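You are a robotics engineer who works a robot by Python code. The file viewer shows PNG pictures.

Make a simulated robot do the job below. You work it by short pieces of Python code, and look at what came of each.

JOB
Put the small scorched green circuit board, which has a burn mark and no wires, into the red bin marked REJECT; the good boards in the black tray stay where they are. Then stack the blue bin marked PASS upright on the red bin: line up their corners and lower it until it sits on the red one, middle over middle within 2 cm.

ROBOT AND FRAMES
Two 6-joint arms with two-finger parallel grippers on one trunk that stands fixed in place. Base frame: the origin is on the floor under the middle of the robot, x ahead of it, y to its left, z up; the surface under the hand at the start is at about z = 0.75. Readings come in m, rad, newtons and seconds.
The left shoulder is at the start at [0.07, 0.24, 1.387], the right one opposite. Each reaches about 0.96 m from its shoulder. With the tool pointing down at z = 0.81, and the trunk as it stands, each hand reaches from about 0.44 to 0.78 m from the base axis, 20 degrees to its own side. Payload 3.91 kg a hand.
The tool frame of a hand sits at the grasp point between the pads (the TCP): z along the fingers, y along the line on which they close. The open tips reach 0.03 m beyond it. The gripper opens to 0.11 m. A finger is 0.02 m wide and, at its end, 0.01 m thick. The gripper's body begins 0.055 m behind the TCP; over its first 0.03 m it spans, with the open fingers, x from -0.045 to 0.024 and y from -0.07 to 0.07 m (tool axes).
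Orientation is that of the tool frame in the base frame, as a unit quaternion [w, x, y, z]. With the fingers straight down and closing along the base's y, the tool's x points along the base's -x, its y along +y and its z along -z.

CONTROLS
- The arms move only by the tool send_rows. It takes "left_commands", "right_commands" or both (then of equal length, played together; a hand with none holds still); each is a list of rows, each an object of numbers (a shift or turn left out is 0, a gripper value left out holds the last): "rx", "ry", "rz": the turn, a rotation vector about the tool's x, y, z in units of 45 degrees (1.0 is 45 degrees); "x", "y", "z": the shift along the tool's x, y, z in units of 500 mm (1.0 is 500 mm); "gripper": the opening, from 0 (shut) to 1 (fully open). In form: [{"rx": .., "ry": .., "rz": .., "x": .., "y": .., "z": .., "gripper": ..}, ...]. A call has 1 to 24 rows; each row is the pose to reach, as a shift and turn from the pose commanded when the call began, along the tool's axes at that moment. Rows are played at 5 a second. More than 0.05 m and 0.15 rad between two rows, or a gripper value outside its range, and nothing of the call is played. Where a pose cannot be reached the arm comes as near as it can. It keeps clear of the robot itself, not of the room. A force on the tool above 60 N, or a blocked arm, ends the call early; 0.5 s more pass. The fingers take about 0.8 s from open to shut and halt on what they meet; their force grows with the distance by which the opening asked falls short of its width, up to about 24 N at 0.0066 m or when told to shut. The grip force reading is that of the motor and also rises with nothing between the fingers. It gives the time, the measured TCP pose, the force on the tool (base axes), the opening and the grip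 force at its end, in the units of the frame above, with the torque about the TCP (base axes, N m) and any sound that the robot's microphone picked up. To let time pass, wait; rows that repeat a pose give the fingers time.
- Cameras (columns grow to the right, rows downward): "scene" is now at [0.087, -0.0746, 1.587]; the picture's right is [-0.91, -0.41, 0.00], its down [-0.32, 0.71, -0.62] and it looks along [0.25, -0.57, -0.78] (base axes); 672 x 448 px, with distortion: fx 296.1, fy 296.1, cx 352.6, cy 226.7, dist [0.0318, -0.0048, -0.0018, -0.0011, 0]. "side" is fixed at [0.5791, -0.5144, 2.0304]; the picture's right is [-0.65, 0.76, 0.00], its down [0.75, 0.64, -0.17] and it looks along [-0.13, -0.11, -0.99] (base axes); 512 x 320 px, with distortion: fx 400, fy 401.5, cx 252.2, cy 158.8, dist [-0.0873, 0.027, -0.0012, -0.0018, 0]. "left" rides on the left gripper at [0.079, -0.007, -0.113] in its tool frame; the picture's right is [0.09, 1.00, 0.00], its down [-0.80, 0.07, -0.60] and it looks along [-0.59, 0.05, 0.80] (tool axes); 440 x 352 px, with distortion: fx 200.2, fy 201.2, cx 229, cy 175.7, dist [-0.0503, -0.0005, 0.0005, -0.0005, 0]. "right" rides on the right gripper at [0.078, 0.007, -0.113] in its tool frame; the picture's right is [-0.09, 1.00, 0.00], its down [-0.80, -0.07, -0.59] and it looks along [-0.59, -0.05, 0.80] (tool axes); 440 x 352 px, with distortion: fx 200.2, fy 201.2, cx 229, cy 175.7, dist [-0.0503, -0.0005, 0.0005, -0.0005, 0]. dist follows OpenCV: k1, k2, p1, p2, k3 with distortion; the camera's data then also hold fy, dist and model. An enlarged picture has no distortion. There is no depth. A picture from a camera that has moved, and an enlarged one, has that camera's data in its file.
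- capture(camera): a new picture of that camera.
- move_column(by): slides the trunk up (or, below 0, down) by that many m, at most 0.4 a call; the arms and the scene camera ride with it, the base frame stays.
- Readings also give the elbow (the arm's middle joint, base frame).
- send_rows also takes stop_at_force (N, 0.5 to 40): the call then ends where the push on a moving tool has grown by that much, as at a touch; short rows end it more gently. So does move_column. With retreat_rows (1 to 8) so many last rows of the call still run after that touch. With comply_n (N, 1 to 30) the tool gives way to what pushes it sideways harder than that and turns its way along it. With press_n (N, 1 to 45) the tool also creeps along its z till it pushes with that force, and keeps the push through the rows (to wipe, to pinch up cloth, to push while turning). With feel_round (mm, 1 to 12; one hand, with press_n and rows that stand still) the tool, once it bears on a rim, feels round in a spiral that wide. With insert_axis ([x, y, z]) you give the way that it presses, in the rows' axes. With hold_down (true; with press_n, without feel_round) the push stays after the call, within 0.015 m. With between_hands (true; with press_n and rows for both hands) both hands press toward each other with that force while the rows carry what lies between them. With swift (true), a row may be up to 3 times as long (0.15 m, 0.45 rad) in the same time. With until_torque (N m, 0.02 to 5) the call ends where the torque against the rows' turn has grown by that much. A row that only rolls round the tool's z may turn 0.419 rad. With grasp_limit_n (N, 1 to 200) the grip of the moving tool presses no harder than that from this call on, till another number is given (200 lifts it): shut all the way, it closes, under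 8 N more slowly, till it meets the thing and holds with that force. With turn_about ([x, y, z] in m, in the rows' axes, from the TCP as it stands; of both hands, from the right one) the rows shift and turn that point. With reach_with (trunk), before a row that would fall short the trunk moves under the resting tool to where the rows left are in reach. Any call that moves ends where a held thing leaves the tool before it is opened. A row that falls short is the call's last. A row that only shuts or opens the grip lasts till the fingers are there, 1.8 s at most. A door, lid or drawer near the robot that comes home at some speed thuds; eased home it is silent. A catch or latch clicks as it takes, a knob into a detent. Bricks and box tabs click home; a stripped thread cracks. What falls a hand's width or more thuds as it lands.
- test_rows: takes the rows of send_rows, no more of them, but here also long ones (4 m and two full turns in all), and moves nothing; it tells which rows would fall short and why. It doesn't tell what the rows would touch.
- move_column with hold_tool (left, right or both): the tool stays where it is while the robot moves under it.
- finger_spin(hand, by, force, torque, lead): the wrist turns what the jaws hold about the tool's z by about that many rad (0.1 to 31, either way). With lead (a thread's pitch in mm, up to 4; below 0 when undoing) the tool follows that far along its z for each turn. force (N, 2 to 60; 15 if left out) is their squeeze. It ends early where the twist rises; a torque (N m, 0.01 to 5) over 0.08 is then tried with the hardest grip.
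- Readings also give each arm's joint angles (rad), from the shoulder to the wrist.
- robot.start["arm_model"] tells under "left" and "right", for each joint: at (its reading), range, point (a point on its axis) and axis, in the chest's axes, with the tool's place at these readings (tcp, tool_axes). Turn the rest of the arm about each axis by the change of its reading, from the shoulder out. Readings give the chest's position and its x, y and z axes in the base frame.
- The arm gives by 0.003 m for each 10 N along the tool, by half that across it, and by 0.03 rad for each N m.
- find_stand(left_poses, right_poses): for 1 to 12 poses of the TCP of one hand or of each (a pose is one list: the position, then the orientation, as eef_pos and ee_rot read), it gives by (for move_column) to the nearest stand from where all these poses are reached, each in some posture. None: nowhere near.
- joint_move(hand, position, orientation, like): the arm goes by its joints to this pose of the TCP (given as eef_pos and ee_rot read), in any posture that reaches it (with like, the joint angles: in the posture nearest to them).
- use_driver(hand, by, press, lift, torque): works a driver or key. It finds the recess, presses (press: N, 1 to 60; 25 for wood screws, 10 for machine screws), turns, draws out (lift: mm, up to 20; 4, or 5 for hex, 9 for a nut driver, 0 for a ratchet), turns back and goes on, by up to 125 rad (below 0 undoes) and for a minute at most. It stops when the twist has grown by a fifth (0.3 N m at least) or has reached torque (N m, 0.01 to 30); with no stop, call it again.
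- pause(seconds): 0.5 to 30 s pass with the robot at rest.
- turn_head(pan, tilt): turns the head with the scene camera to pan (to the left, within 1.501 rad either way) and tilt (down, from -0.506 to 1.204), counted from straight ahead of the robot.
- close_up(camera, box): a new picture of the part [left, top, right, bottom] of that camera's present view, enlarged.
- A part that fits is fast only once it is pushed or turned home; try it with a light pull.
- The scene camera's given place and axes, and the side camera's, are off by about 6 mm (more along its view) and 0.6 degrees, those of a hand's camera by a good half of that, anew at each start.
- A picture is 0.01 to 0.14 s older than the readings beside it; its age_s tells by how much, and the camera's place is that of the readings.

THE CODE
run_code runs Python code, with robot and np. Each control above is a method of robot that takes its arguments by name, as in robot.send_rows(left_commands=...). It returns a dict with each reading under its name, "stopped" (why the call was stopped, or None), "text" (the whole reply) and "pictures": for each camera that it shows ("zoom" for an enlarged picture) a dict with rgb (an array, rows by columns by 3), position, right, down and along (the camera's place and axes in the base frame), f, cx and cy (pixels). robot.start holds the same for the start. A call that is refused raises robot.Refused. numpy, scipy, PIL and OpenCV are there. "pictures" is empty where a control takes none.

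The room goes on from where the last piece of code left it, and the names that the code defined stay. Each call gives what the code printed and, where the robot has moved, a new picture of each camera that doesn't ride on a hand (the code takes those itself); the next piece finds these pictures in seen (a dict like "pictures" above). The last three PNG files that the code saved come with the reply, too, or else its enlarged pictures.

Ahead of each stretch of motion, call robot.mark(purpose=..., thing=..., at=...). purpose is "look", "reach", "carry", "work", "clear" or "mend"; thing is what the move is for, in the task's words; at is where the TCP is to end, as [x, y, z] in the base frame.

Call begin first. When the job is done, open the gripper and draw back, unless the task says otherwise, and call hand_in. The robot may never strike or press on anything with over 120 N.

Request:
begin()

```text
The code runs in /workdir/runs/start0.
t: 0.0
left_eef_pos: [0.7247, 0.2388, 1.0023]
left_ee_rot: [-0.001, 0.0, 1.0, 0.001]
left_force: [0.5, -0.3, 0.8]
left_moment: [-0.05, -0.01, 0.0]
left_finger_gap: 0.1099
left_gripper_force: 0.1
left_joint angles: [0.775, 0.0, 0.0, 1.093, 0.0, -1.864, 0.0]
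left_elbow: [0.3696, 0.238, 1.1077]
right_eef_pos: [0.3511, -0.4505, 1.0366]
right_ee_rot: [-0.002, 0.0, 1.0, 0.001]
right_force: [0.4, -0.5, 0.1]
right_moment: [-0.04, 0.02, 0.02]
right_finger_gap: 0.11
right_gripper_force: 0.0
right_joint angles: [-0.473, 1.499, 0.0, 2.215, 1.22, -1.237, 0.686]
right_elbow: [0.0741, -0.6503, 1.3504]
trunk travel left (down, up): [-0.882, 0.058]
chest position: [0.0035, -0.0015, 1.3866]
chest axes: [[1.0, 0.0002, -0.0028], [-0.0002, 1.0, 0.0014], [0.0028, -0.0014, 1.0]]
head pan, tilt: [-1.148, 0.897]
at 0 s; pictures: scene, side
```

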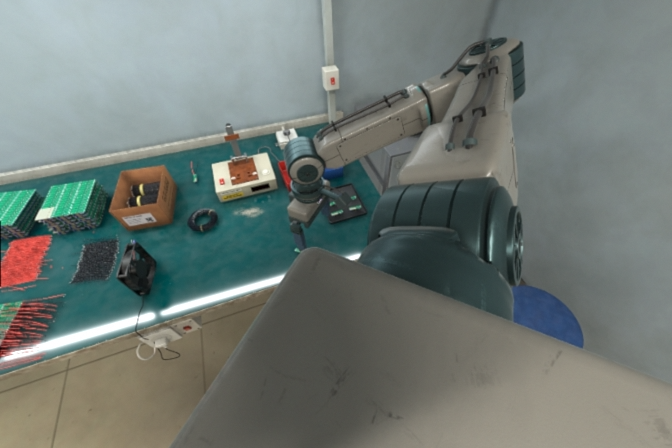

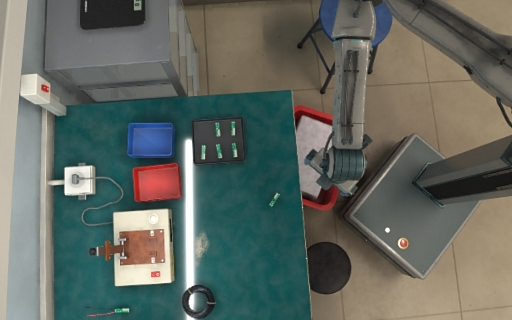

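```python
print(robot.start.keys())
print(robot.start['arm_model'])
for k,v in robot.start['pictures'].items():
    print(k,{a:b for a,b in v.items() if a!='rgb'})
from PIL import Image
r=robot.close_up(camera='side',box=[110,105,260,215])
z1=r['pictures']['zoom']; print({a:b for a,b in z1.items() if a!='rgb'}, z1['rgb'].shape)
r=robot.close_up(camera='side',box=[235,170,315,230])
z2=r['pictures']['zoom']; print({a:b for a,b in z2.items() if a!='rgb'})
r=robot.close_up(camera='scene',box=[250,130,390,270])
z3=r['pictures']['zoom']; print({a:b for a,b in z3.items() if a!='rgb'})
```

```text
dict_keys(['stopped', 'text', 't', 'left_eef_pos', 'left_ee_rot', 'left_force', 'left_moment', 'left_finger_gap', 'left_gripper_force', 'left_joint angles', 'left_elbow', 'right_eef_pos', 'right_ee_rot', 'right_force', 'right_moment', 'right_finger_gap', 'right_gripper_force', 'right_joint angles', 'right_elbow', 'trunk travel left (down, up)', 'chest position', 'chest axes', 'head pan, tilt', 'pictures', 'arm_model'])
{'left': {'at': [0.77458, 0.00087, 0.0, 1.09188, 0.00087, -1.86471, -0.00035], 'range': [[-1.15192, 2.96706], [-0.40143, 2.56563], [0.0, 0.0], [0.03491, 2.51327], [-2.86234, 2.86234], [-2.00713, 2.00713], [-3.00197, 3.00197]], 'point': [[0.0662, 0.1677, 0.0006], [0.0662, 0.2419, 0.0005], [0.1524, 0.2419, -0.0871], [0.368, 0.2419, -0.2777], [0.484, 0.2419, -0.2629], [0.718, 0.2421, -0.1909], [0.7182, 0.242, -0.2459]], 'axis': [[0.0, -1.0, 0.0014], [0.7128, 0.001, 0.7014], [0.0, 0.0, 0.0], [0.0006, -1.0, 0.0008], [-0.9558, -0.0008, -0.2941], [0.0003, -1.0, 0.0016], [-0.0045, 0.0016, 1.0]], 'slides': [False, False, False, False, False, False, False], 'tcp': [0.7188, 0.2418, -0.3809], 'tool_axes': [[-1.0, 0.0, -0.0045], [0.0, 1.0, -0.0016], [0.0045, -0.0016, -1.0]]}, 'right':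 {'at': [-0.47351, 1.49976, 0.0, 2.21535, 1.21929, -1.23726, 0.68679], 'range': [[-1.15192, 2.96706], [-0.40143, 2.56563], [0.0, 0.0], [0.03491, 2.51327], [-2.86234, 2.86234], [-2.00713, 2.00713], [-3.00197, 3.00197]], 'point': [[0.0662, -0.1639, 0.0011], [0.0662, -0.2381, 0.0012], [0.0622, -0.3608, -0.0064], [0.0708, -0.6471, -0.0332], [0.1653, -0.5941, -0.0772], [0.3444, -0.4475, -0.1568], [0.3447, -0.4475, -0.2118]], 'axis': [[0.0, -1.0, 0.0014], [-0.8912, 0.0006, 0.4536], [0.0, 0.0, 0.0], [0.4524, -0.0698, 0.8891], [0.7318, 0.5989, -0.3254], [0.6343, -0.773, 0.0038], [0.0041, -0.0016, -1.0]], 'slides': [False, False, False, False, False, False, False], 'tcp': [0.3452, -0.4478, -0.3468], 'tool_axes': [[-1.0, -0.0004, -0.0041], [-0.0004, 1.0, -0.0016], [0.0041, -0.0016, -1.0]]}}
scene {'position': array([ 0.087 , -0.0746,  1.587 ]), 'right': array([-0.9117, -0.4108,  0.0019]), 'down': array([-0.3228,  0.7133, -0.6221]), 'along': array([ 0.2542, -0.5678, -0.7829]), 'f': 296.1, 'cx': 352.6, 'cy': 226.7, 'fy': 296.1, 'dist': array([ 0.0318, -0.0048, -0.0018, -0.0011,  0.    ]), 'model': 'radial', 'age_s': 0.041}
right {'position': array([ 0.275 , -0.4433,  1.1493]), 'right': array([ 8.690e-02,  9.962e-01, -3.000e-04]), 'down': array([ 0.8023, -0.0697,  0.5929]), 'along': array([ 0.5906, -0.0517, -0.8053]), 'f': 200.2, 'cx': 229.0, 'cy': 175.7, 'fy': 201.2, 'dist': array([-0.0503, -0.0005,  0.0005, -0.0005,  0.    ]), 'model': 'radial', 'age_s': 0.033}
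left {'position': array([0.646 , 0.2333, 1.1153]), 'right': array([-0.0894,  0.996 ,  0.0018]), 'down': array([0.8026, 0.0709, 0.5924]), 'along': array([ 0.5899,  0.0544, -0.8056]), 'f': 200.2, 'cx': 229.0, 'cy': 175.7, 'fy': 201.2, 'dist': array([-0.0503, -0.0005,  0.0005, -0.0005,  0.    ]), 'model': 'radial', 'age_s': 0.038}
side {'position': array([ 0.5791, -0.5144,  2.0304]), 'right': array([-0.6542,  0.7563,  0.    ]), 'down': array([ 0.7451,  0.6445, -0.1715]), 'along': array([-0.1297, -0.1122, -0.9852]), 'f': 400.0, 'cx': 252.2, 'cy': 158.8, 'fy': 401.5, 'dist': array([-0.0873,  0.027 , -0.0012, -0.0018,  0.    ]), 'model': 'radial', 'age_s': 0.104}
{'position': array([ 0.5791, -0.5144,  2.0304]), 'right': array([-0.6542,  0.7563,  0.    ]), 'down': array([ 0.7451,  0.6445, -0.1715]), 'along': array([-0.1297, -0.1122, -0.9852]), 'f': 1155.2, 'cx': 452.2, 'cy': 156.1, 'age_s': 0.104} (320, 512, 3)
{'position': array([ 0.5791, -0.5144,  2.0304]), 'right': array([-0.6542,  0.7563,  0.    ]), 'down': array([ 0.7451,  0.6445, -0.1715]), 'along': array([-0.1297, -0.1122, -0.9852]), 'f': 2125.8, 'cx': 133.8, 'cy': -59.5, 'age_s': 0.104}
{'position': array([ 0.087 , -0.0746,  1.587 ]), 'right': array([-0.9117, -0.4108,  0.0019]), 'down': array([-0.3228,  0.7133, -0.6221]), 'along': array([ 0.2542, -0.5678, -0.7829]), 'f': 951.0, 'cx': 439.7, 'cy': 308.9, 'age_s': 0.041}
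at 0 s; pictures: 002_zoom.png, 003_zoom.png, 004_zoom.png
```

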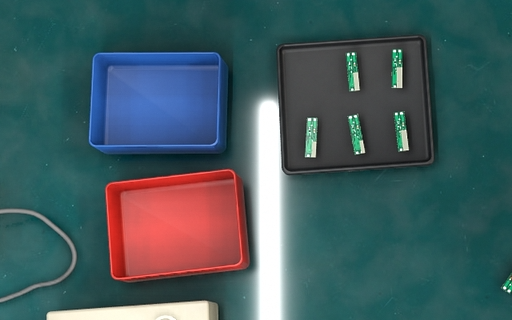

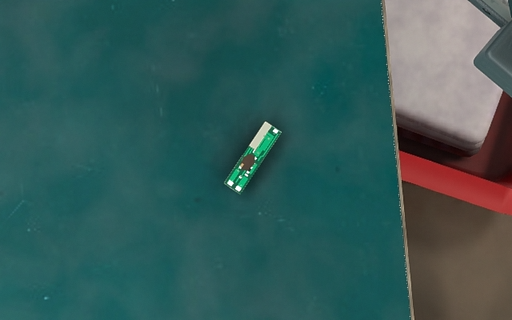

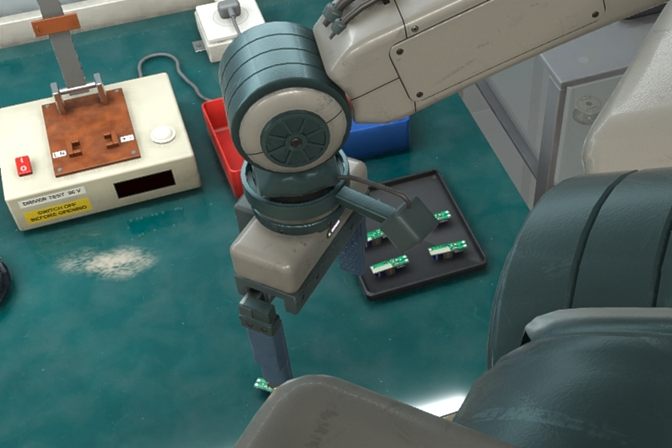

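```python
import cv2
from scipy.spatial.transform import Rotation as R
def ray(c,u,v):
    fy=c.get('fy',c['f'])
    if c.get('dist') is not None:
        K=np.array([[c['f'],0,c['cx']],[0,fy,c['cy']],[0,0,1]])
        p=cv2.undistortPoints(np.array([[[u,v]]],float),K,np.array(c['dist']))[0,0]
    else: p=[(u-c['cx'])/c['f'],(v-c['cy'])/fy]
    d=np.array(c['right'])*p[0]+np.array(c['down'])*p[1]+np.array(c['along'])
    return np.array(c['position']),d/np.linalg.norm(d)
def onz(c,u,v,z):
    o,d=ray(c,u,v); return o+d*(z-o[2])/d[2]
def proj(c,P):
    P=np.atleast_2d(P)-c['position']
    X=np.stack([P@c['right'],P@c['down'],P@c['along']],1)
    K=np.array([[c['f'],0,c['cx']],[0,c.get('fy',c['f']),c['cy']],[0,0,1]])
    d=np.array(c['dist']) if c.get('dist') is not None else np.zeros(5)
    return cv2.projectPoints(X,np.zeros(3),np.zeros(3),K,d)[0][:,0]
def tri(obs):
    A=np.zeros((3,3));b=np.zeros(3)
    rs=[ray(*o) for o in obs]
    for o,d in rs:
        M=np.eye(3)-np.outer(d,d);A+=M;b+=M@o
    p=np.linalg.solve(A,b)
    return p,[float(np.linalg.norm(np.cross(p-o,d))) for o,d in rs]
np.set_printoptions(precision=4,suppress=True)
for uv in [(265,122),(282,131),(240,193),(224,183)]: print(onz(z2,*uv,0.76))
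print('blue');
for uv in [(93,53),(222,53),(219,147),(89,147)]: print(onz(z1,*uv,0.81))
print('red')
for uv in [(105,183),(236,169),(244,265),(111,280)]: print(onz(z1,*uv,0.81))
r=robot.close_up(camera='side',box=[118,115,188,165]); zb=r['pictures']['zoom']
r=robot.close_up(camera='side',box=[120,157,190,207]); zr=r['pictures']['zoom']
r=robot.capture(camera='right'); h0=r['pictures']['right']
Image.fromarray(zb['rgb']).resize((1024,640),Image.LANCZOS).save('a.png')
Image.fromarray(zr['rgb']).resize((1024,640),Image.LANCZOS).save('b.png')
Image.fromarray(h0['rgb']).resize((880,704),Image.LANCZOS).save('c.png')
```

```text
[ 0.4438 -0.5277  0.76  ]
[ 0.4413 -0.5166  0.76  ]
[ 0.4858 -0.5117  0.76  ]
[ 0.4875 -0.5227  0.76  ]
blue
[ 0.5882 -1.0239  0.81  ]
[ 0.4963 -0.9176  0.81  ]
[ 0.5748 -0.8493  0.81  ]
[ 0.6661 -0.9548  0.81  ]
red
[ 0.6831 -0.9147  0.81  ]
[ 0.5804 -0.8192  0.81  ]
[ 0.6503 -0.7432  0.81  ]
[ 0.7535 -0.8384  0.81  ]
at 0 s; pictures: a.png, b.png, c.png
```

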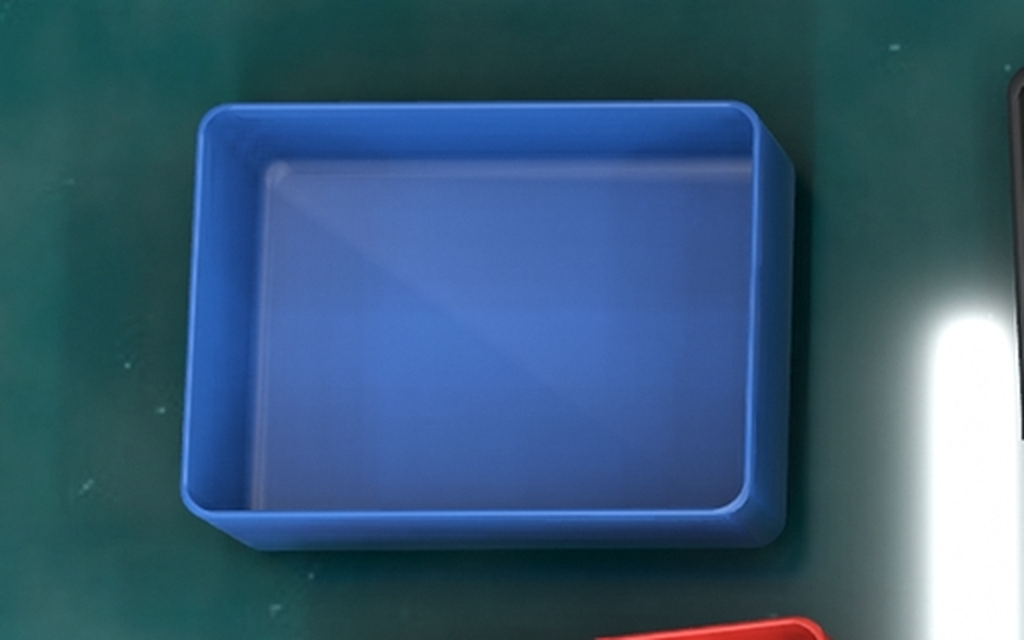

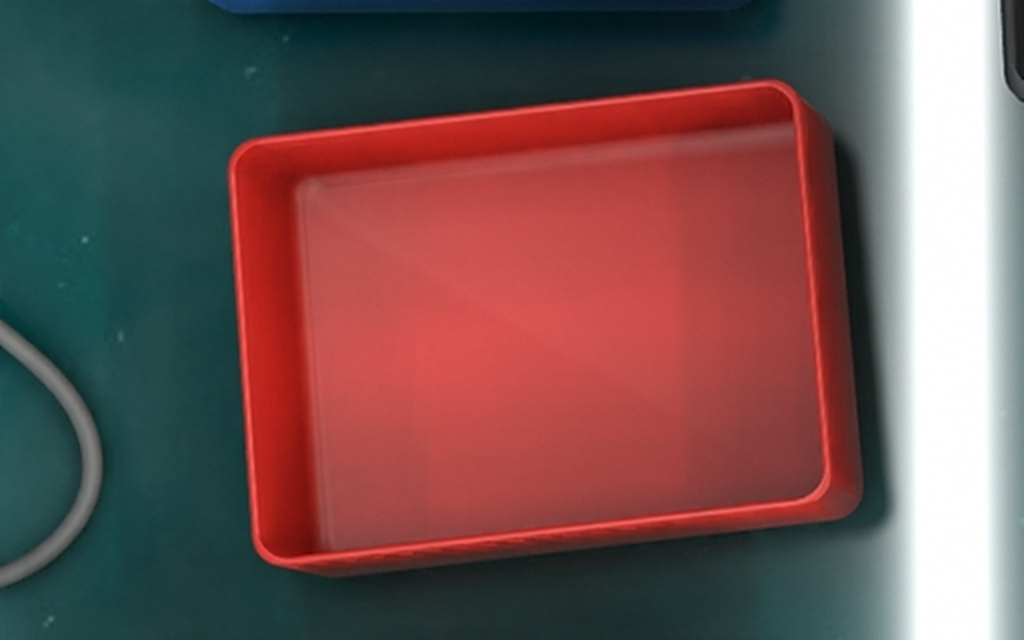

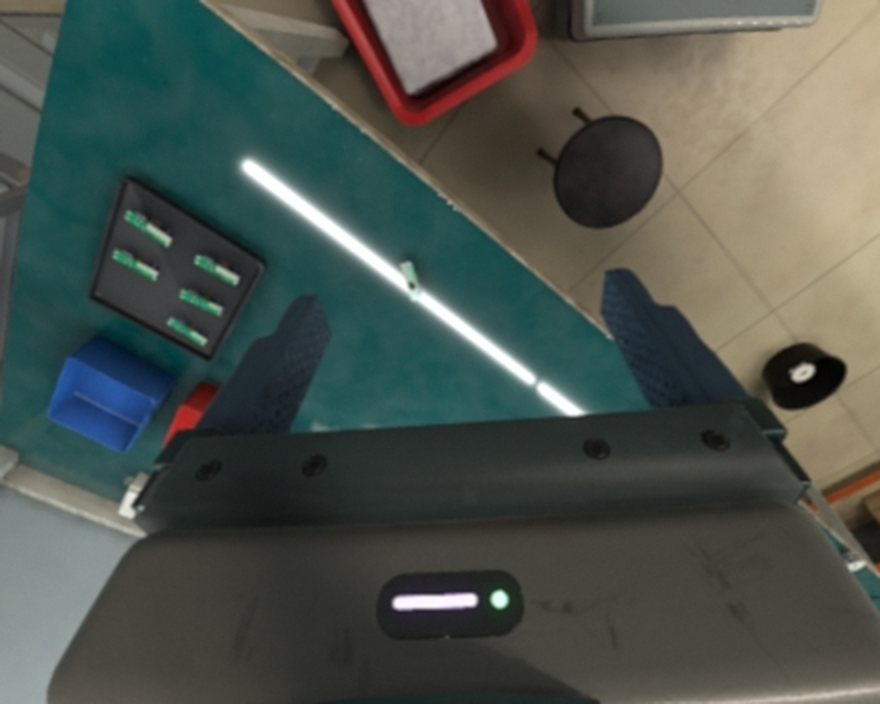

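```python
r=robot.close_up(camera='right',box=[175,115,235,163]); hz=r['pictures']['zoom']
r=robot.close_up(camera='right',box=[15,155,115,235]); hb=r['pictures']['zoom']
r=robot.capture(camera='left'); l0=r['pictures']['left']
def sv(c,n,s=2):
    im=Image.fromarray(c['rgb']); im.resize((int(im.width*s),int(im.height*s)),Image.LANCZOS).save(n)
sv(hz,'a.png');sv(hb,'b.png');sv(l0,'c.png')
S0=robot.start['pictures']['side']
print(onz(S0,292,91,.75),onz(S0,311,319,.75))
```

```text
[ 0.1489 -0.7097  0.75  ] [ 0.6699 -0.1953  0.75  ]
at 0 s; pictures: a.png, b.png, c.png
```

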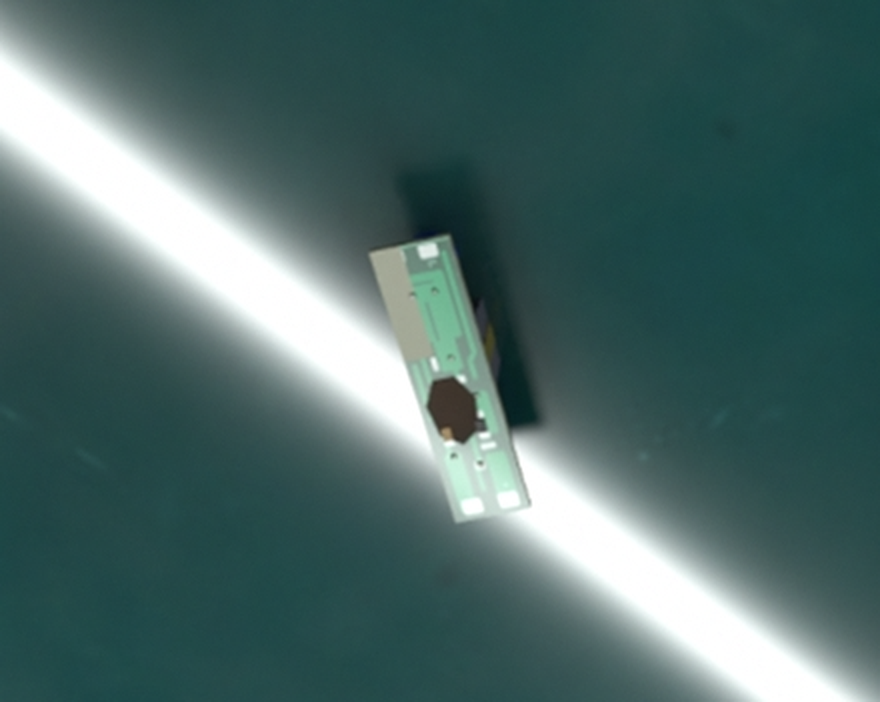

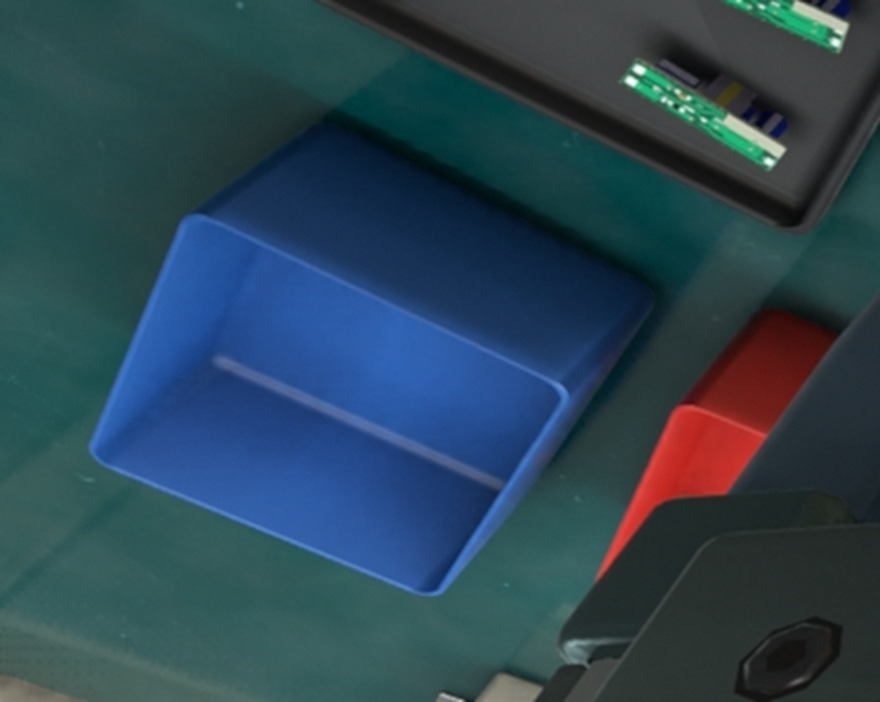

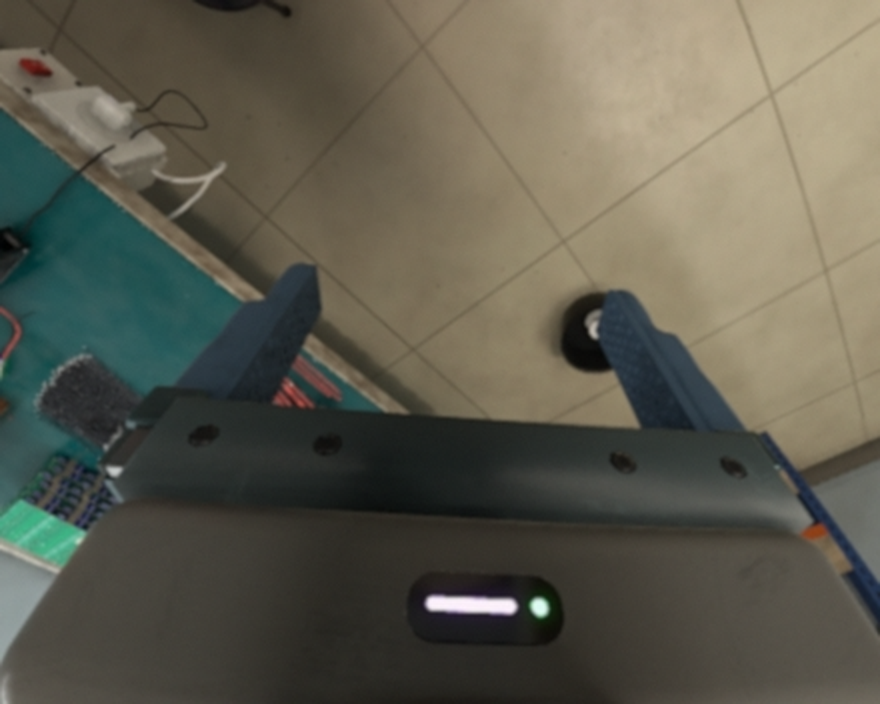

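```python
r=robot.close_up(camera='scene',box=[320,180,380,230]); s1=r['pictures']['zoom']
r=robot.close_up(camera='scene',box=[270,145,360,205]); s2=r['pictures']['zoom']
r=robot.close_up(camera='scene',box=[275,230,325,265]); s3=r['pictures']['zoom']
sv(s1,'a.png',1.5);sv(s2,'b.png',1.5);sv(s3,'c.png',1.5)
```

```text
at 0 s; pictures: a.png, b.png, c.png
```

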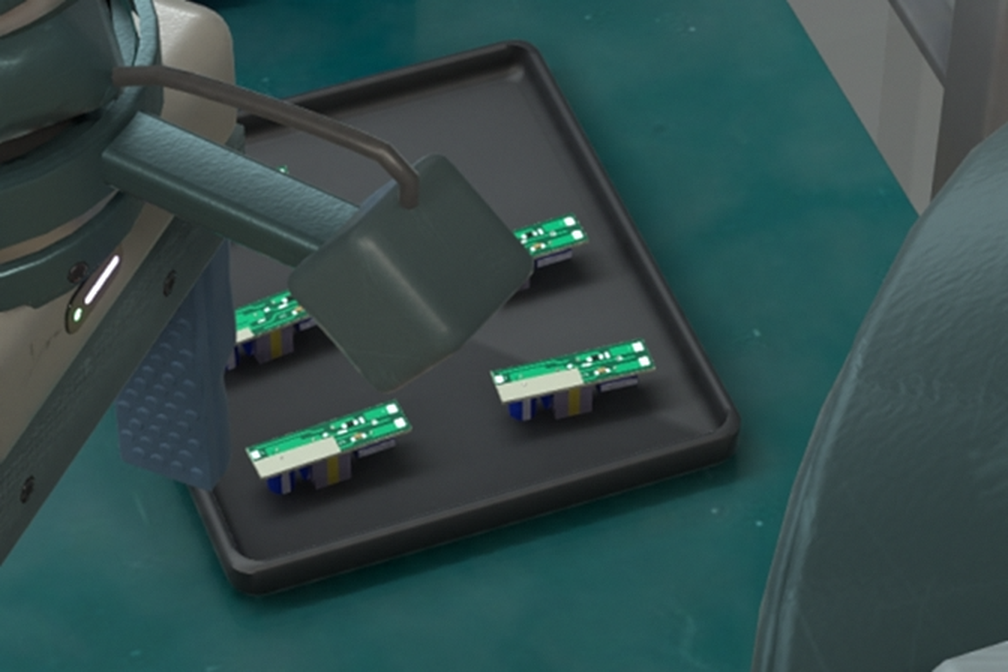

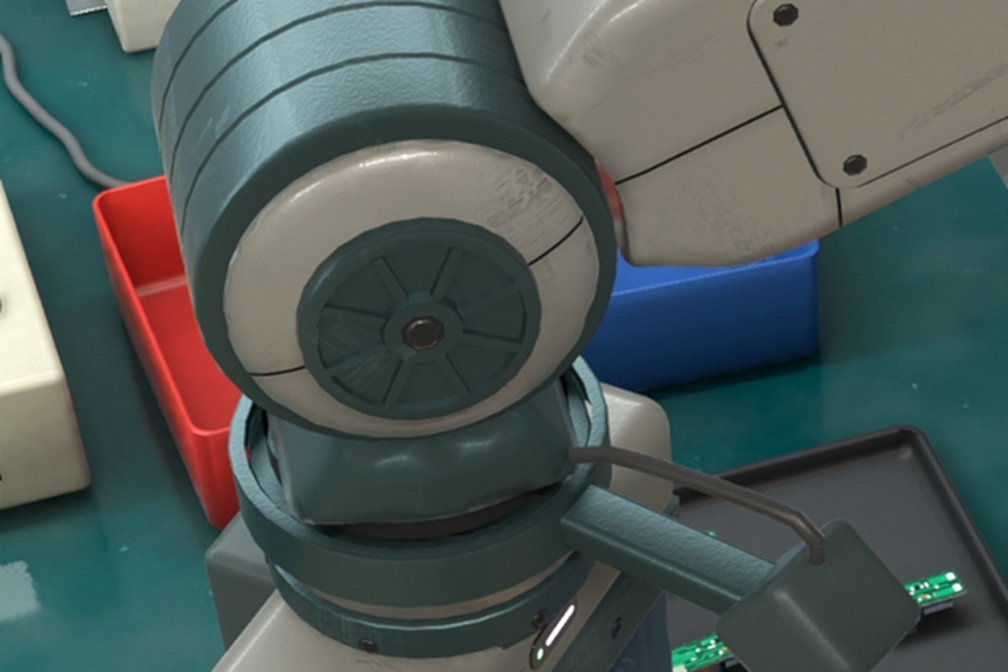

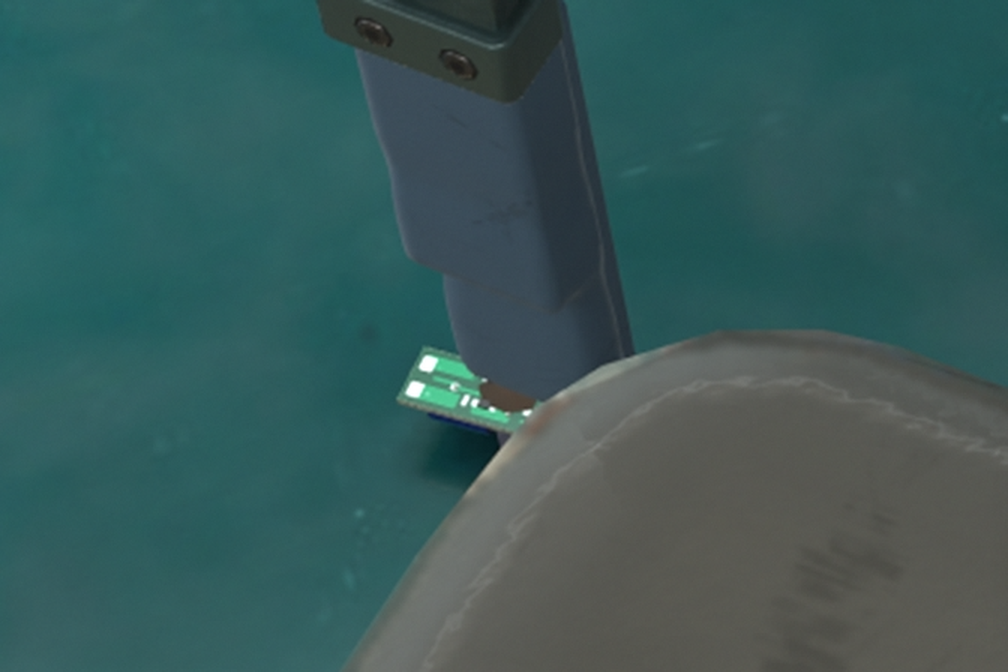

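```python
side_b=[(265,122),(282,131),(240,193),(224,183)]
hand_b=[(369,252),(450,234),(532,508),(456,523)]
for a,b in zip(side_b,hand_b):
    print(tri([(z2,*a),(hz,b[0]/2-.25,b[1]/2-.25)]), onz(hz,b[0]/2-.25,b[1]/2-.25,.763))
print(tri([(z2,240,193),(hz,266,254),(s3,397/1.5,401/1.5)]))
print(tri([(z2,224,183),(hz,228,261.5),(s3,423/1.5,347/1.5)]))
print('blue rim')
sb=[(205,112),(750,108),(740,505),(188,504)]
hbb=[(92,455),(190,215),(566,390),(434,594)]
for a,b in zip(sb,hbb):
    print(tri([(zb,a[0]/2,a[1]/2),(hb,b[0]/2,b[1]/2)]))
print('blue bottom')
print(tri([(zb,790/2,160/2),(hb,330/2,122/2)]))
print(tri([(zb,778/2,540/2),(hb,654/2,290/2)]))
print('red')
print(tri([(zr,790/2,87/2),(hb,682/2,407/2)]))
print(tri([(zr,828/2,125/2),(hb,768/2,310/2)]))
print(tri([(zr,263/2,560/2),(s2,96/1.5,197/1.5)]))
print(tri([(zr,822/2,494/2),(s2,190/1.5,430/1.5)]))
print(tri([(zr,856/2,510/2),(s2,218/1.5,528/1.5)]))
```

```text
(array([ 0.4445, -0.524 ,  0.7537]), [0.004056794858506274, 0.004056794858506363]) [ 0.4417 -0.5183  0.763 ]
(array([ 0.4421, -0.5122,  0.7551]), [0.004632874735474501, 0.004632874735474553]) [ 0.44   -0.5064  0.763 ]
(array([ 0.4867, -0.5068,  0.7569]), [0.005035076183247224, 0.005035076183246999]) [ 0.4846 -0.501   0.763 ]
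(array([ 0.4885, -0.5184,  0.7566]), [0.004571398034181861, 0.00457139803418167]) [ 0.4861 -0.5128  0.763 ]
(array([ 0.489 , -0.5054,  0.755 ]), [0.007209945247725314, 0.0033013536907909326, 0.0045195654782889585])
(array([ 0.4907, -0.517 ,  0.7551]), [0.006734607618592119, 0.0028685076671223914, 0.004505009321048021])
blue rim
(array([ 0.5915, -1.0255,  0.7949]), [0.0036078343069267517, 0.0036078343069269056])
(array([ 0.5011, -0.9235,  0.7956]), [0.0028945816379884414, 0.0028945816379885147])
(array([ 0.5772, -0.8559,  0.7946]), [0.004038109866011376, 0.004038109866011061])
(array([ 0.667 , -0.9578,  0.7949]), [0.005393124628794678, 0.005393124628794761])
blue bottom
(array([ 0.5019, -0.9222,  0.7456]), [0.0037290140347648417, 0.0037290140347647866])
(array([ 0.5771, -0.8561,  0.7458]), [0.003704810328486068, 0.0037048103284861513])
red
(array([ 0.5865, -0.8212,  0.7961]), [0.0036584237205162617, 0.003658423720516202])
(array([ 0.5874, -0.8193,  0.7482]), [0.0035409945154754067, 0.003540994515474975])
(array([ 0.7576, -0.838 ,  0.7921]), [0.006452927046049777, 0.00645292704604994])
(array([ 0.6576, -0.7453,  0.7942]), [0.0073282153926908815, 0.007328215392690766])
(array([ 0.6571, -0.746 ,  0.7459]), [0.006348119005208768, 0.0063481190052087225])
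at 0 s; pictures: none, as the robot has not moved
```

```python
from scipy.optimize import least_squares
M=robot.start['arm_model']['right']
def fk(q,chest=np.array([0.0035,-0.0015,1.3866])):
    Rm=np.eye(3);t=np.zeros(3);pts=[]
    for i in range(7):
        p=np.array(M['point'][i]);a=np.array(M['axis'][i])
        pts.append(Rm@p+t+chest)
        if np.linalg.norm(a)<.5: continue
        Ri=R.from_rotvec(a/np.linalg.norm(a)*(q[i]-M['at'][i])).as_matrix()
        t=t+Rm@(p-Ri@p);Rm=Rm@Ri
    return Rm@np.array(M['tcp'])+t+chest, Rm@np.array(M['tool_axes']).T, np.array(pts)
idx=[0,1,3,4,5,6]
lo=np.array(M['range'])[idx,0];hi=np.array(M['range'])[idx,1]
def ik(p,Rt,q0,cz):
    ch=np.array([0.0035,-0.0015,cz])
    def f(x):
        q=np.zeros(7);q[idx]=x;P,Rm,_=fk(q,ch)
        return np.r_[P-p,0.3*R.from_matrix(Rm@Rt.T).as_rotvec()]
    s=least_squares(f,np.clip(np.array(q0)[idx],lo+1e-4,hi-1e-4),bounds=(lo,hi))
    q=np.zeros(7);q[idx]=s.x
    return q,np.linalg.norm(s.fun),fk(q,ch)[2]
D=np.diag([-1.,1,-1])
def ori(yaw,tilt):
    return R.from_euler('z',yaw,degrees=True).as_matrix()@R.from_euler('y',-tilt,degrees=True).as_matrix()@D
def quat(Rm):
    x,y,z,w=R.from_matrix(Rm).as_quat();return [w,x,y,z]
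def rot(q): return R.from_quat([q[1],q[2],q[3],q[0]]).as_matrix()
print(ori(0,30))
q0=robot.start['right_joint angles']
poses={'board':([0.452,-0.511,0.785],ori(7,28)),'overred':([0.645,-0.80,0.87],ori(-43,28)),'red':([0.65,-0.805,0.788],ori(-43,28)),
'overblue':([0.52,-0.945,0.86],ori(-49,45)),'blue':([0.537,-0.96,0.795],ori(-49,45)),'stack':([0.627,-0.858,0.845],ori(-43,45))}
for cz in [1.2,1.15,1.10]:
    print(cz);q=q0
    for k,(p,Rt) in poses.items():
        q,e,pts=ik(np.array(p),Rt,q,cz);print(' ',k,q.round(2),round(e,4),'elbow',pts[3].round(3),'wrist',pts[5].round(3))
print(robot.find_stand(right_poses=[list(p)+quat(Rt) for p,Rt in poses.values()])['text'])
r=robot.close_up(camera='side',box=[85,190,215,300]); zt=r['pictures']['zoom']; sv(zt,'a.png')
sv(z3,'b.png',1.5); sv(S0,'c.png',2)
```

```text
[[-0.866  0.     0.5  ]
 [ 0.     1.     0.   ]
 [-0.5    0.    -0.866]]
1.2
  board [-0.39  1.16  0.    1.92  0.94 -0.86  0.26] 0.0 elbow [ 0.028 -0.617  1.044] wrist [ 0.363 -0.522  0.953]
  overred [ 0.78  0.81  0.    0.74  0.46 -1.2   0.19] 0.0 elbow [ 0.282 -0.537  1.014] wrist [ 0.58  -0.739  1.038]
  red [ 0.86  0.74  0.    0.42  0.41 -0.95  0.1 ] 0.0 elbow [ 0.313 -0.517  1.02 ] wrist [ 0.585 -0.744  0.956]
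  overblue [ 0.42  1.06  0.    0.73  0.77 -0.74  0.22] 0.0 elbow [ 0.17  -0.597  1.027] wrist [ 0.432 -0.844  0.994]
  blue [ 0.86  0.93  0.    0.1   0.78 -0.48 -0.27] 0.004 elbow [ 0.271 -0.567  1.057] wrist [ 0.447 -0.855  0.93 ]
  stack [ 0.61  0.87  0.    0.74  0.53 -0.79  0.21] 0.0 elbow [ 0.239 -0.553  0.996] wrist [ 0.529 -0.766  0.979]
1.15
  board [-0.6   1.57  0.    1.99  0.99 -0.6   0.59] 0.002 elbow [ 0.086 -0.65   1.141] wrist [ 0.365 -0.521  0.952]
  overred [-1.15  2.27  0.    0.94  2.58 -0.45  0.29] 0.0184 elbow [ 0.318 -0.554  1.241] wrist [ 0.565 -0.729  1.046]
  red [-1.15  2.22  0.    1.09  2.35 -0.29  0.49] 0.0718 elbow [ 0.304 -0.566  1.235] wrist [ 0.533 -0.713  0.998]
  overblue [-1.15  1.99  0.    0.89  2.44 -0.14  0.24] 0.0088 elbow [ 0.229 -0.615  1.201] wrist [ 0.427 -0.838  0.999]
  blue [-1.15  1.96  0.    0.98  1.7  -0.07  0.97] 0.0656 elbow [ 0.219 -0.619  1.197] wrist [ 0.412 -0.821  0.969]
  stack [-1.15  2.15  0.    1.03  1.63 -0.11  1.13] 0.0329 elbow [ 0.284 -0.582  1.226] wrist [ 0.507 -0.751  0.999]
1.1
  board [-0.46  1.57  0.    2.02  1.1  -0.75  0.53] 0.0238 elbow [ 0.088 -0.65   1.093] wrist [ 0.386 -0.51   0.946]
  overred [-1.12  2.28  0.    0.86  2.63 -0.57  0.23] 0.0 elbow [ 0.32 -0.55  1.2 ] wrist [ 0.58  -0.739  1.038]
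  red [-1.15  2.25  0.    1.    2.51 -0.38  0.35] 0.0413 elbow [ 0.312 -0.559  1.189] wrist [ 0.553 -0.723  0.976]
  overblue [-1.    1.96  0.    0.89  2.21 -0.25  0.36] 0.0 elbow [ 0.21  -0.619  1.169] wrist [ 0.432 -0.844  0.994]
  blue [-1.15  1.99  0.    0.89  2.39 -0.13  0.3 ] 0.0357 elbow [ 0.229 -0.614  1.151] wrist [ 0.428 -0.836  0.948]
  stack [-1.15  2.18  0.    0.93  2.28 -0.17  0.49] 0.0034 elbow [ 0.292 -0.575  1.18 ] wrist [ 0.526 -0.765  0.981]
by: None
at 0 s; pictures: scene, side, a.png, b.png, c.png
```

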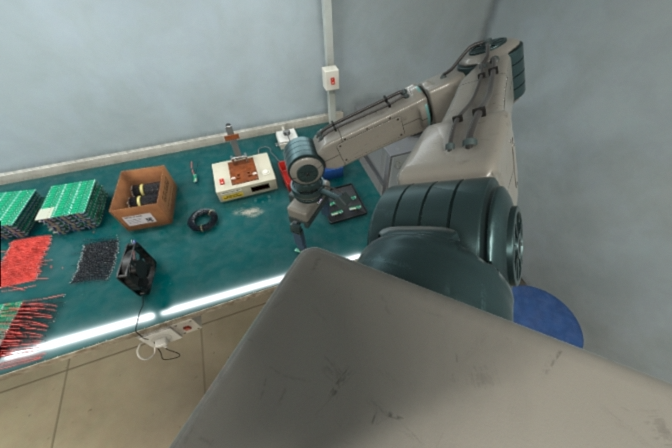

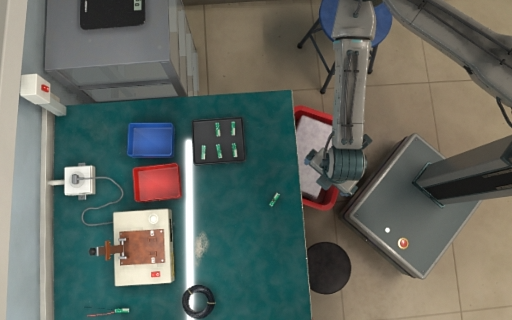

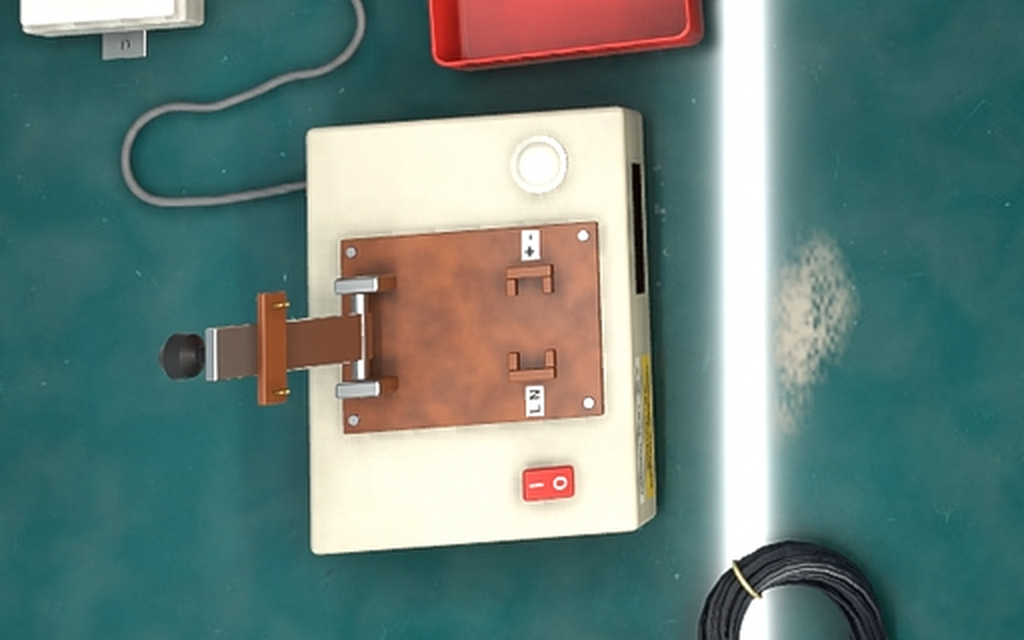

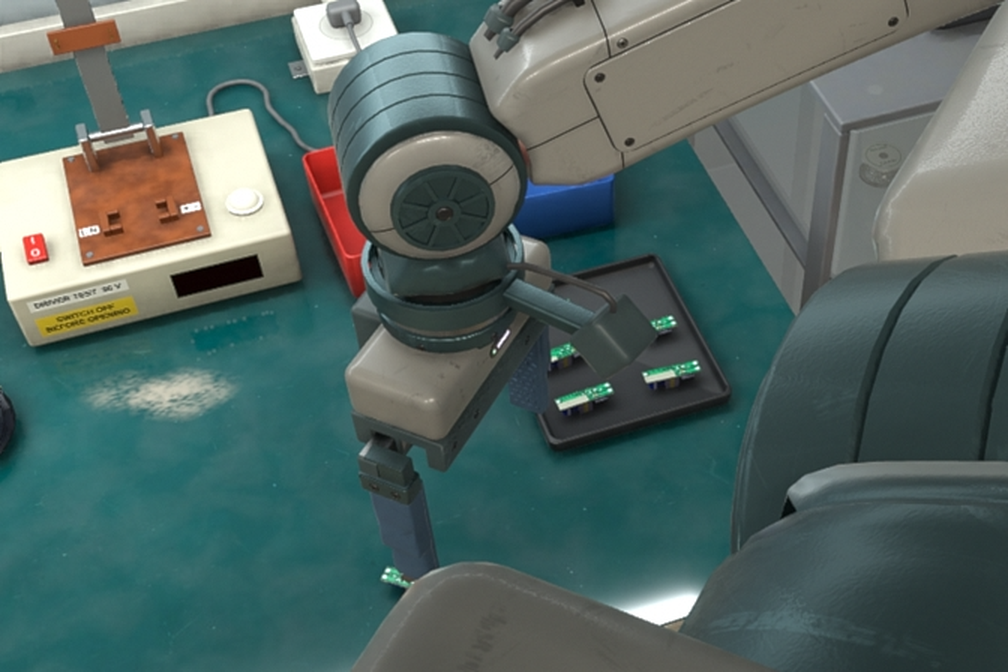

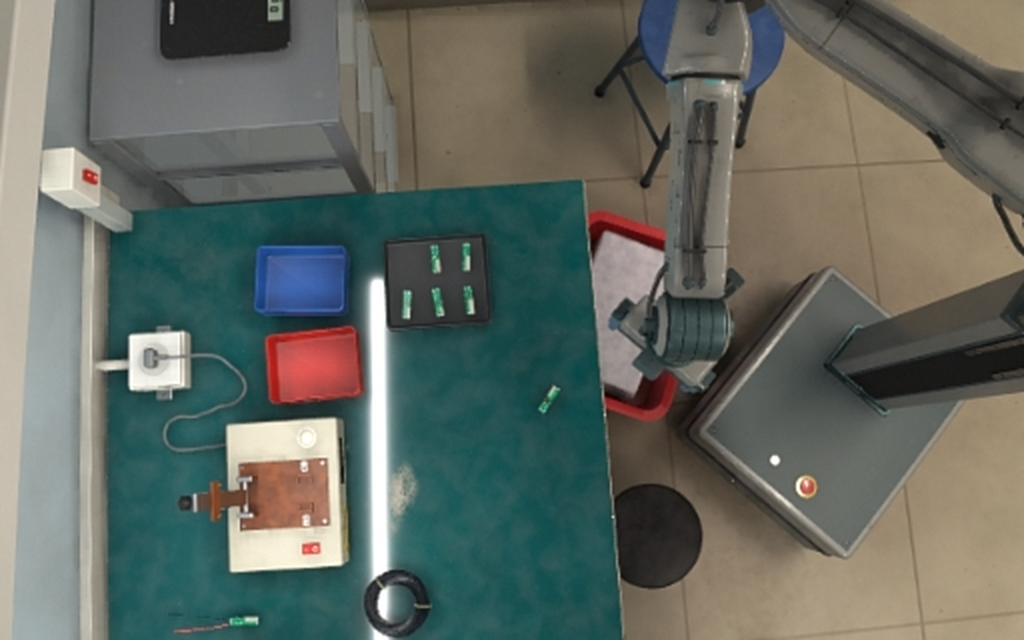

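```python
print('cab top corner',tri([(S0,339/2,121/2),(z3,838/1.5,128/1.5)]))
print('table end',onz(S0,133/2,210/2,.747),onz(S0,373/2,192/2,.747),onz(S0,583/2,181/2,.747))
print('tester corner',tri([(zt,622/2,108/2),(z3,290/1.5,232/1.5)]),tri([(zt,308/2,130/2),(z3,250/1.5,110/1.5)]))
print('tester button',tri([(zt,539/2,163/2),(z3,244/1.5,199/1.5)]))
seeds={}
for cz in [1.2,1.17,1.14,1.11,1.08]:
    print(cz);q=q0
    for k,(p,Rt) in poses.items():
        q,e,pts=ik(np.array(p),Rt,seeds.get(k,q),cz);seeds[k]=q;print(' ',k,q.round(2),round(e,4),'elbow',pts[3].round(3),'wrist',pts[5].round(3))
for k,(p,Rt) in poses.items():
    print(k,robot.find_stand(right_poses=[list(p)+quat(Rt)])['text'])
```

```text
cab top corner (array([ 0.3529, -1.0734,  0.7865]), [0.009127758114816132, 0.009127758114816309])
table end [ 0.6828 -1.2575  0.747 ] [ 0.3932 -0.9669  0.747 ] [ 0.1476 -0.7125  0.747 ]
tester corner (array([ 0.7081, -0.7436,  0.8013]), [0.005943801599324365, 0.0059438015993240586]) (array([ 0.8281, -0.8634,  0.8   ]), [0.006629810580107661, 0.006629810580107669])
tester button (array([ 0.758 , -0.7554,  0.8088]), [0.006399223491160422, 0.006399223491160416])
1.2
  board [-0.39  1.16  0.    1.92  0.94 -0.86  0.26] 0.0 elbow [ 0.028 -0.617  1.044] wrist [ 0.363 -0.522  0.953]
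  overred [ 0.78  0.81  0.    0.74  0.46 -1.2   0.19] 0.0 elbow [ 0.282 -0.537  1.014] wrist [ 0.58  -0.739  1.038]
  red [ 0.86  0.74  0.    0.42  0.41 -0.95  0.1 ] 0.0 elbow [ 0.313 -0.517  1.02 ] wrist [ 0.585 -0.744  0.956]
  overblue [ 0.42  1.06  0.    0.73  0.77 -0.74  0.22] 0.0 elbow [ 0.17  -0.597  1.027] wrist [ 0.432 -0.844  0.994]
  blue [ 0.86  0.93  0.    0.1   0.78 -0.48 -0.27] 0.004 elbow [ 0.271 -0.567  1.057] wrist [ 0.447 -0.855  0.93 ]
  stack [ 0.61  0.87  0.    0.74  0.53 -0.79  0.21] 0.0 elbow [ 0.239 -0.553  0.996] wrist [ 0.529 -0.766  0.979]
1.17
  board [-0.46  1.33  0.    1.97  0.99 -0.78  0.39] 0.0 elbow [ 0.046 -0.638  1.077] wrist [ 0.363 -0.522  0.953]
  overred [ 0.79  0.83  0.    0.79  0.46 -1.27  0.2 ] 0.0 elbow [ 0.281 -0.542  0.992] wrist [ 0.58  -0.739  1.038]
  red [ 0.83  0.76  0.    0.54  0.43 -1.05  0.13] 0.0 elbow [ 0.301 -0.524  0.986] wrist [ 0.585 -0.744  0.956]
  overblue [ 0.4   1.1   0.    0.79  0.78 -0.79  0.25] 0.0 elbow [ 0.162 -0.605  1.009] wrist [ 0.432 -0.844  0.994]
  blue [ 0.72  0.96  0.    0.35  0.73 -0.61 -0.07] 0.0 elbow [ 0.239 -0.576  1.008] wrist [ 0.449 -0.859  0.929]
  stack [ 0.61  0.9   0.    0.8   0.53 -0.86  0.23] 0.0 elbow [ 0.233 -0.56   0.973] wrist [ 0.529 -0.766  0.979]
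1.14
  board [-0.57  1.57  0.    2.    1.02 -0.63  0.58] 0.0069 elbow [ 0.087 -0.65   1.131] wrist [ 0.37  -0.519  0.95 ]
  overred [ 0.82  0.84  0.    0.83  0.45 -1.33  0.2 ] 0.0 elbow [ 0.283 -0.546  0.971] wrist [ 0.58  -0.739  1.038]
  red [ 0.82  0.79  0.    0.63  0.43 -1.13  0.16] 0.0 elbow [ 0.295 -0.53   0.958] wrist [ 0.585 -0.744  0.956]
  overblue [ 0.4   1.14  0.    0.84  0.8  -0.84  0.28] 0.0 elbow [ 0.155 -0.612  0.992] wrist [ 0.432 -0.844  0.994]
  blue [ 0.64  1.    0.    0.5   0.72 -0.7   0.03] 0.0 elbow [ 0.219 -0.585  0.977] wrist [ 0.449 -0.859  0.929]
  stack [ 0.62  0.92  0.    0.86  0.54 -0.92  0.25] 0.0 elbow [ 0.23  -0.567  0.952] wrist [ 0.529 -0.766  0.979]
1.11
  board [-0.49  1.57  0.    2.02  1.08 -0.72  0.54] 0.02 elbow [ 0.087 -0.65   1.102] wrist [ 0.382 -0.512  0.947]
  overred [ 0.85  0.86  0.    0.85  0.45 -1.38  0.2 ] 0.0 elbow [ 0.286 -0.549  0.951] wrist [ 0.58  -0.739  1.038]
  red [ 0.82  0.81  0.    0.7   0.44 -1.2   0.17] 0.0 elbow [ 0.291 -0.536  0.933] wrist [ 0.585 -0.744  0.956]
  overblue [ 0.41  1.17  0.    0.88  0.81 -0.89  0.29] 0.0 elbow [ 0.151 -0.618  0.975] wrist [ 0.432 -0.844  0.994]
  blue [ 0.61  1.03  0.    0.59  0.72 -0.76  0.09] 0.0 elbow [ 0.207 -0.592  0.952] wrist [ 0.449 -0.859  0.929]
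  stack [ 0.64  0.95  0.    0.9   0.54 -0.98  0.25] 0.0 elbow [ 0.229 -0.572  0.931] wrist [ 0.529 -0.766  0.979]
1.08
  board [-0.4   1.57  0.    2.03  1.14 -0.82  0.51] 0.0308 elbow [ 0.088 -0.65   1.074] wrist [ 0.393 -0.507  0.946]
  overred [ 0.9   0.86  0.    0.87  0.43 -1.44  0.19] 0.0 elbow [ 0.291 -0.551  0.932] wrist [ 0.58  -0.739  1.038]
  red [ 0.84  0.82  0.    0.75  0.44 -1.26  0.18] 0.0 elbow [ 0.291 -0.54   0.911] wrist [ 0.585 -0.744  0.956]
  overblue [ 0.43  1.2   0.    0.91  0.82 -0.94  0.29] 0.0 elbow [ 0.149 -0.623  0.957] wrist [ 0.432 -0.844  0.994]
  blue [ 0.6   1.07  0.    0.66  0.72 -0.83  0.12] 0.0 elbow [ 0.199 -0.599  0.93 ] wrist [ 0.449 -0.859  0.929]
  stack [ 0.66  0.97  0.    0.93  0.54 -1.04  0.25] 0.0 elbow [ 0.23  -0.577  0.911] wrist [ 0.529 -0.766  0.979]
board by: 0.0
overred by: -0.3
red by: -0.4
overblue by: -0.3
blue by: -0.4
stack by: -0.4
at 0 s; pictures: scene, side
```

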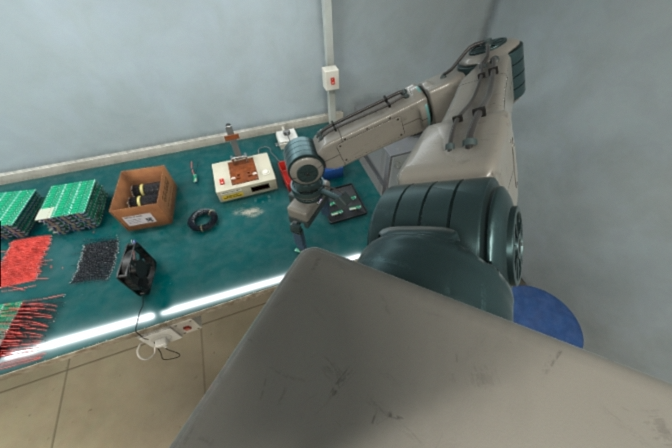

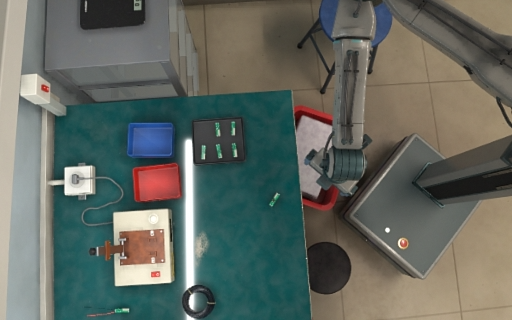

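```python
from scipy.interpolate import CubicSpline, PchipInterpolator
st=robot.start
def cur(): return np.array(st['right_eef_pos']),rot(st['right_ee_rot'])
def mkrows(wps,n=None,grip=None,v=0.03,w=0.09,start=None,g0=None,ease=True):
    p0,R0=start if start is not None else cur()
    P=np.array([p0]+[np.array(a) for a,b in wps]);V=np.array([np.zeros(3)]+[R.from_matrix(R0.T@b).as_rotvec() for a,b in wps])
    L=np.maximum(np.linalg.norm(np.diff(P,axis=0),axis=1)/v,np.linalg.norm(np.diff(V,axis=0),axis=1)/w)+1e-6
    s=np.r_[0,np.cumsum(L)]
    if n is None: n=int(min(24,max(3,np.ceil(s[-1]*1.25))))
    fp=PchipInterpolator(s,P);fv=PchipInterpolator(s,V)
    if g0 is None: g0=min(1,st['right_finger_gap']/0.11)
    rows=[];ps=[]
    for i in range(1,n+1):
        t=i/n;u=(0.35*t+0.65*(3*t*t-2*t**3)) if ease else t
        p=fp(u*s[-1]);rv=fv(u*s[-1]);d=R0.T@(p-p0)/0.5;a=rv/(np.pi/4)
        row=dict(x=float(d[0]),y=float(d[1]),z=float(d[2]),rx=float(a[0]),ry=float(a[1]),rz=float(a[2]))
        if grip is not None: row['gripper']=float(g0+(grip-g0)*min(1,t*1.6))
        rows.append(row);ps.append((p,R0@R.from_rotvec(rv).as_matrix()))
    return rows,ps
def chk(ps,cz=None,q=None):
    q=st['right_joint angles'] if q is None else q;cz=cz or st['chest position'][2]
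    for p,Rt in ps:
        q,e,pts=ik(p,Rt,q,cz);print(p.round(3),q.round(2),round(e,4))
    return q
def go(rows,**k):
    global st
    st=robot.send_rows(right_commands=rows,**k);show();return st
def show():
    print('stopped',st['stopped'],{k:st[k] for k in st if k.startswith('right') or k in('t','chest position')})
    for l in st['text'].split('\n'):
        if 'sound' in l.lower() or 'heard' in l.lower(): print(l)
Rb=ori(7,28)
pg=np.array([0.465,-0.5105,0.759])-Rb[:,2]*0.026
pre=pg-Rb[:,2]*0.02+np.array([0,0,0.025])
print(pg,pre)
p0,R0=cur()
rows,ps=mkrows([(pre,Rb)],grip=0.36,start=(p0-[0,0,.15],R0))
chk(ps,cz=1.2366)
errs=[ik(p,Rt,q0,1.2366)[1] for p,Rt in ps]
if max(errs)<1e-3:
    robot.mark(purpose='reach',thing='scorched green circuit board',at=pg.tolist())
    st=robot.move_column(by=-0.15);show()
    h1=robot.close_up(camera='right',box=[140,150,240,230])['pictures']['zoom']
    rows,ps=mkrows([(pre,Rb)],grip=0.36)
    print(robot.test_rows(right_commands=rows)['text'])
    go(rows)
    h2=robot.capture(camera='right')['pictures']['right'];sv(h2,'a.png');sv(h1,'b.png')
```

```text
[ 0.4529 -0.512   0.782 ] [ 0.4436 -0.5131  0.8246]
[ 0.358 -0.455  0.882] [-0.43  1.41  0.    2.19  1.18 -1.28  0.63] 0.0
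[ 0.369 -0.462  0.875] [-0.47  1.44  0.    2.16  1.15 -1.18  0.61] 0.0
[ 0.382 -0.472  0.866] [-0.5   1.45  0.    2.13  1.11 -1.08  0.59] 0.0
[ 0.397 -0.482  0.856] [-0.5   1.42  0.    2.09  1.06 -1.    0.55] 0.0
[ 0.412 -0.492  0.845] [-0.49  1.37  0.    2.04  1.01 -0.93  0.49] 0.0
[ 0.426 -0.501  0.836] [-0.48  1.31  0.    2.    0.98 -0.87  0.42] 0.0
[ 0.437 -0.509  0.829] [-0.46  1.27  0.    1.96  0.96 -0.83  0.36] 0.0
[ 0.444 -0.513  0.825] [-0.45  1.24  0.    1.93  0.95 -0.8   0.32] 0.0
stopped None {'t': 2.5, 'right_eef_pos': [0.3503, -0.4509, 0.8864], 'right_ee_rot': [-0.002, 0.0, 1.0, 0.001], 'right_force': [0.8, 0.1, -0.4], 'right_moment': [0.0, -0.02, -0.03], 'right_finger_gap': 0.11, 'right_gripper_force': 0.1, 'right_joint angles': [-0.473, 1.499, 0.0, 2.213, 1.222, -1.237, 0.684], 'right_elbow': [0.0752, -0.6489, 1.2046], 'chest position': [0.0029, -0.0029, 1.2371]}
every row is in reach
stopped None {'t': 5.3, 'right_eef_pos': [0.4422, -0.5117, 0.8275], 'right_ee_rot': [0.241, -0.059, 0.969, 0.014], 'right_force': [-0.2, 0.8, 0.5], 'right_moment': [-0.01, 0.02, 0.0], 'right_finger_gap': 0.0398, 'right_gripper_force': 0.1, 'right_joint angles': [-0.476, 1.281, 0.0, 1.957, 0.939, -0.768, 0.372], 'right_elbow': [0.0368, -0.6324, 1.1264], "right joints allow a turn about the tool's z of": [2.618, -3.316], 'chest position': [0.0034, -0.0028, 1.2366]}
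at 5 s; pictures: scene, side, a.png, b.png
```

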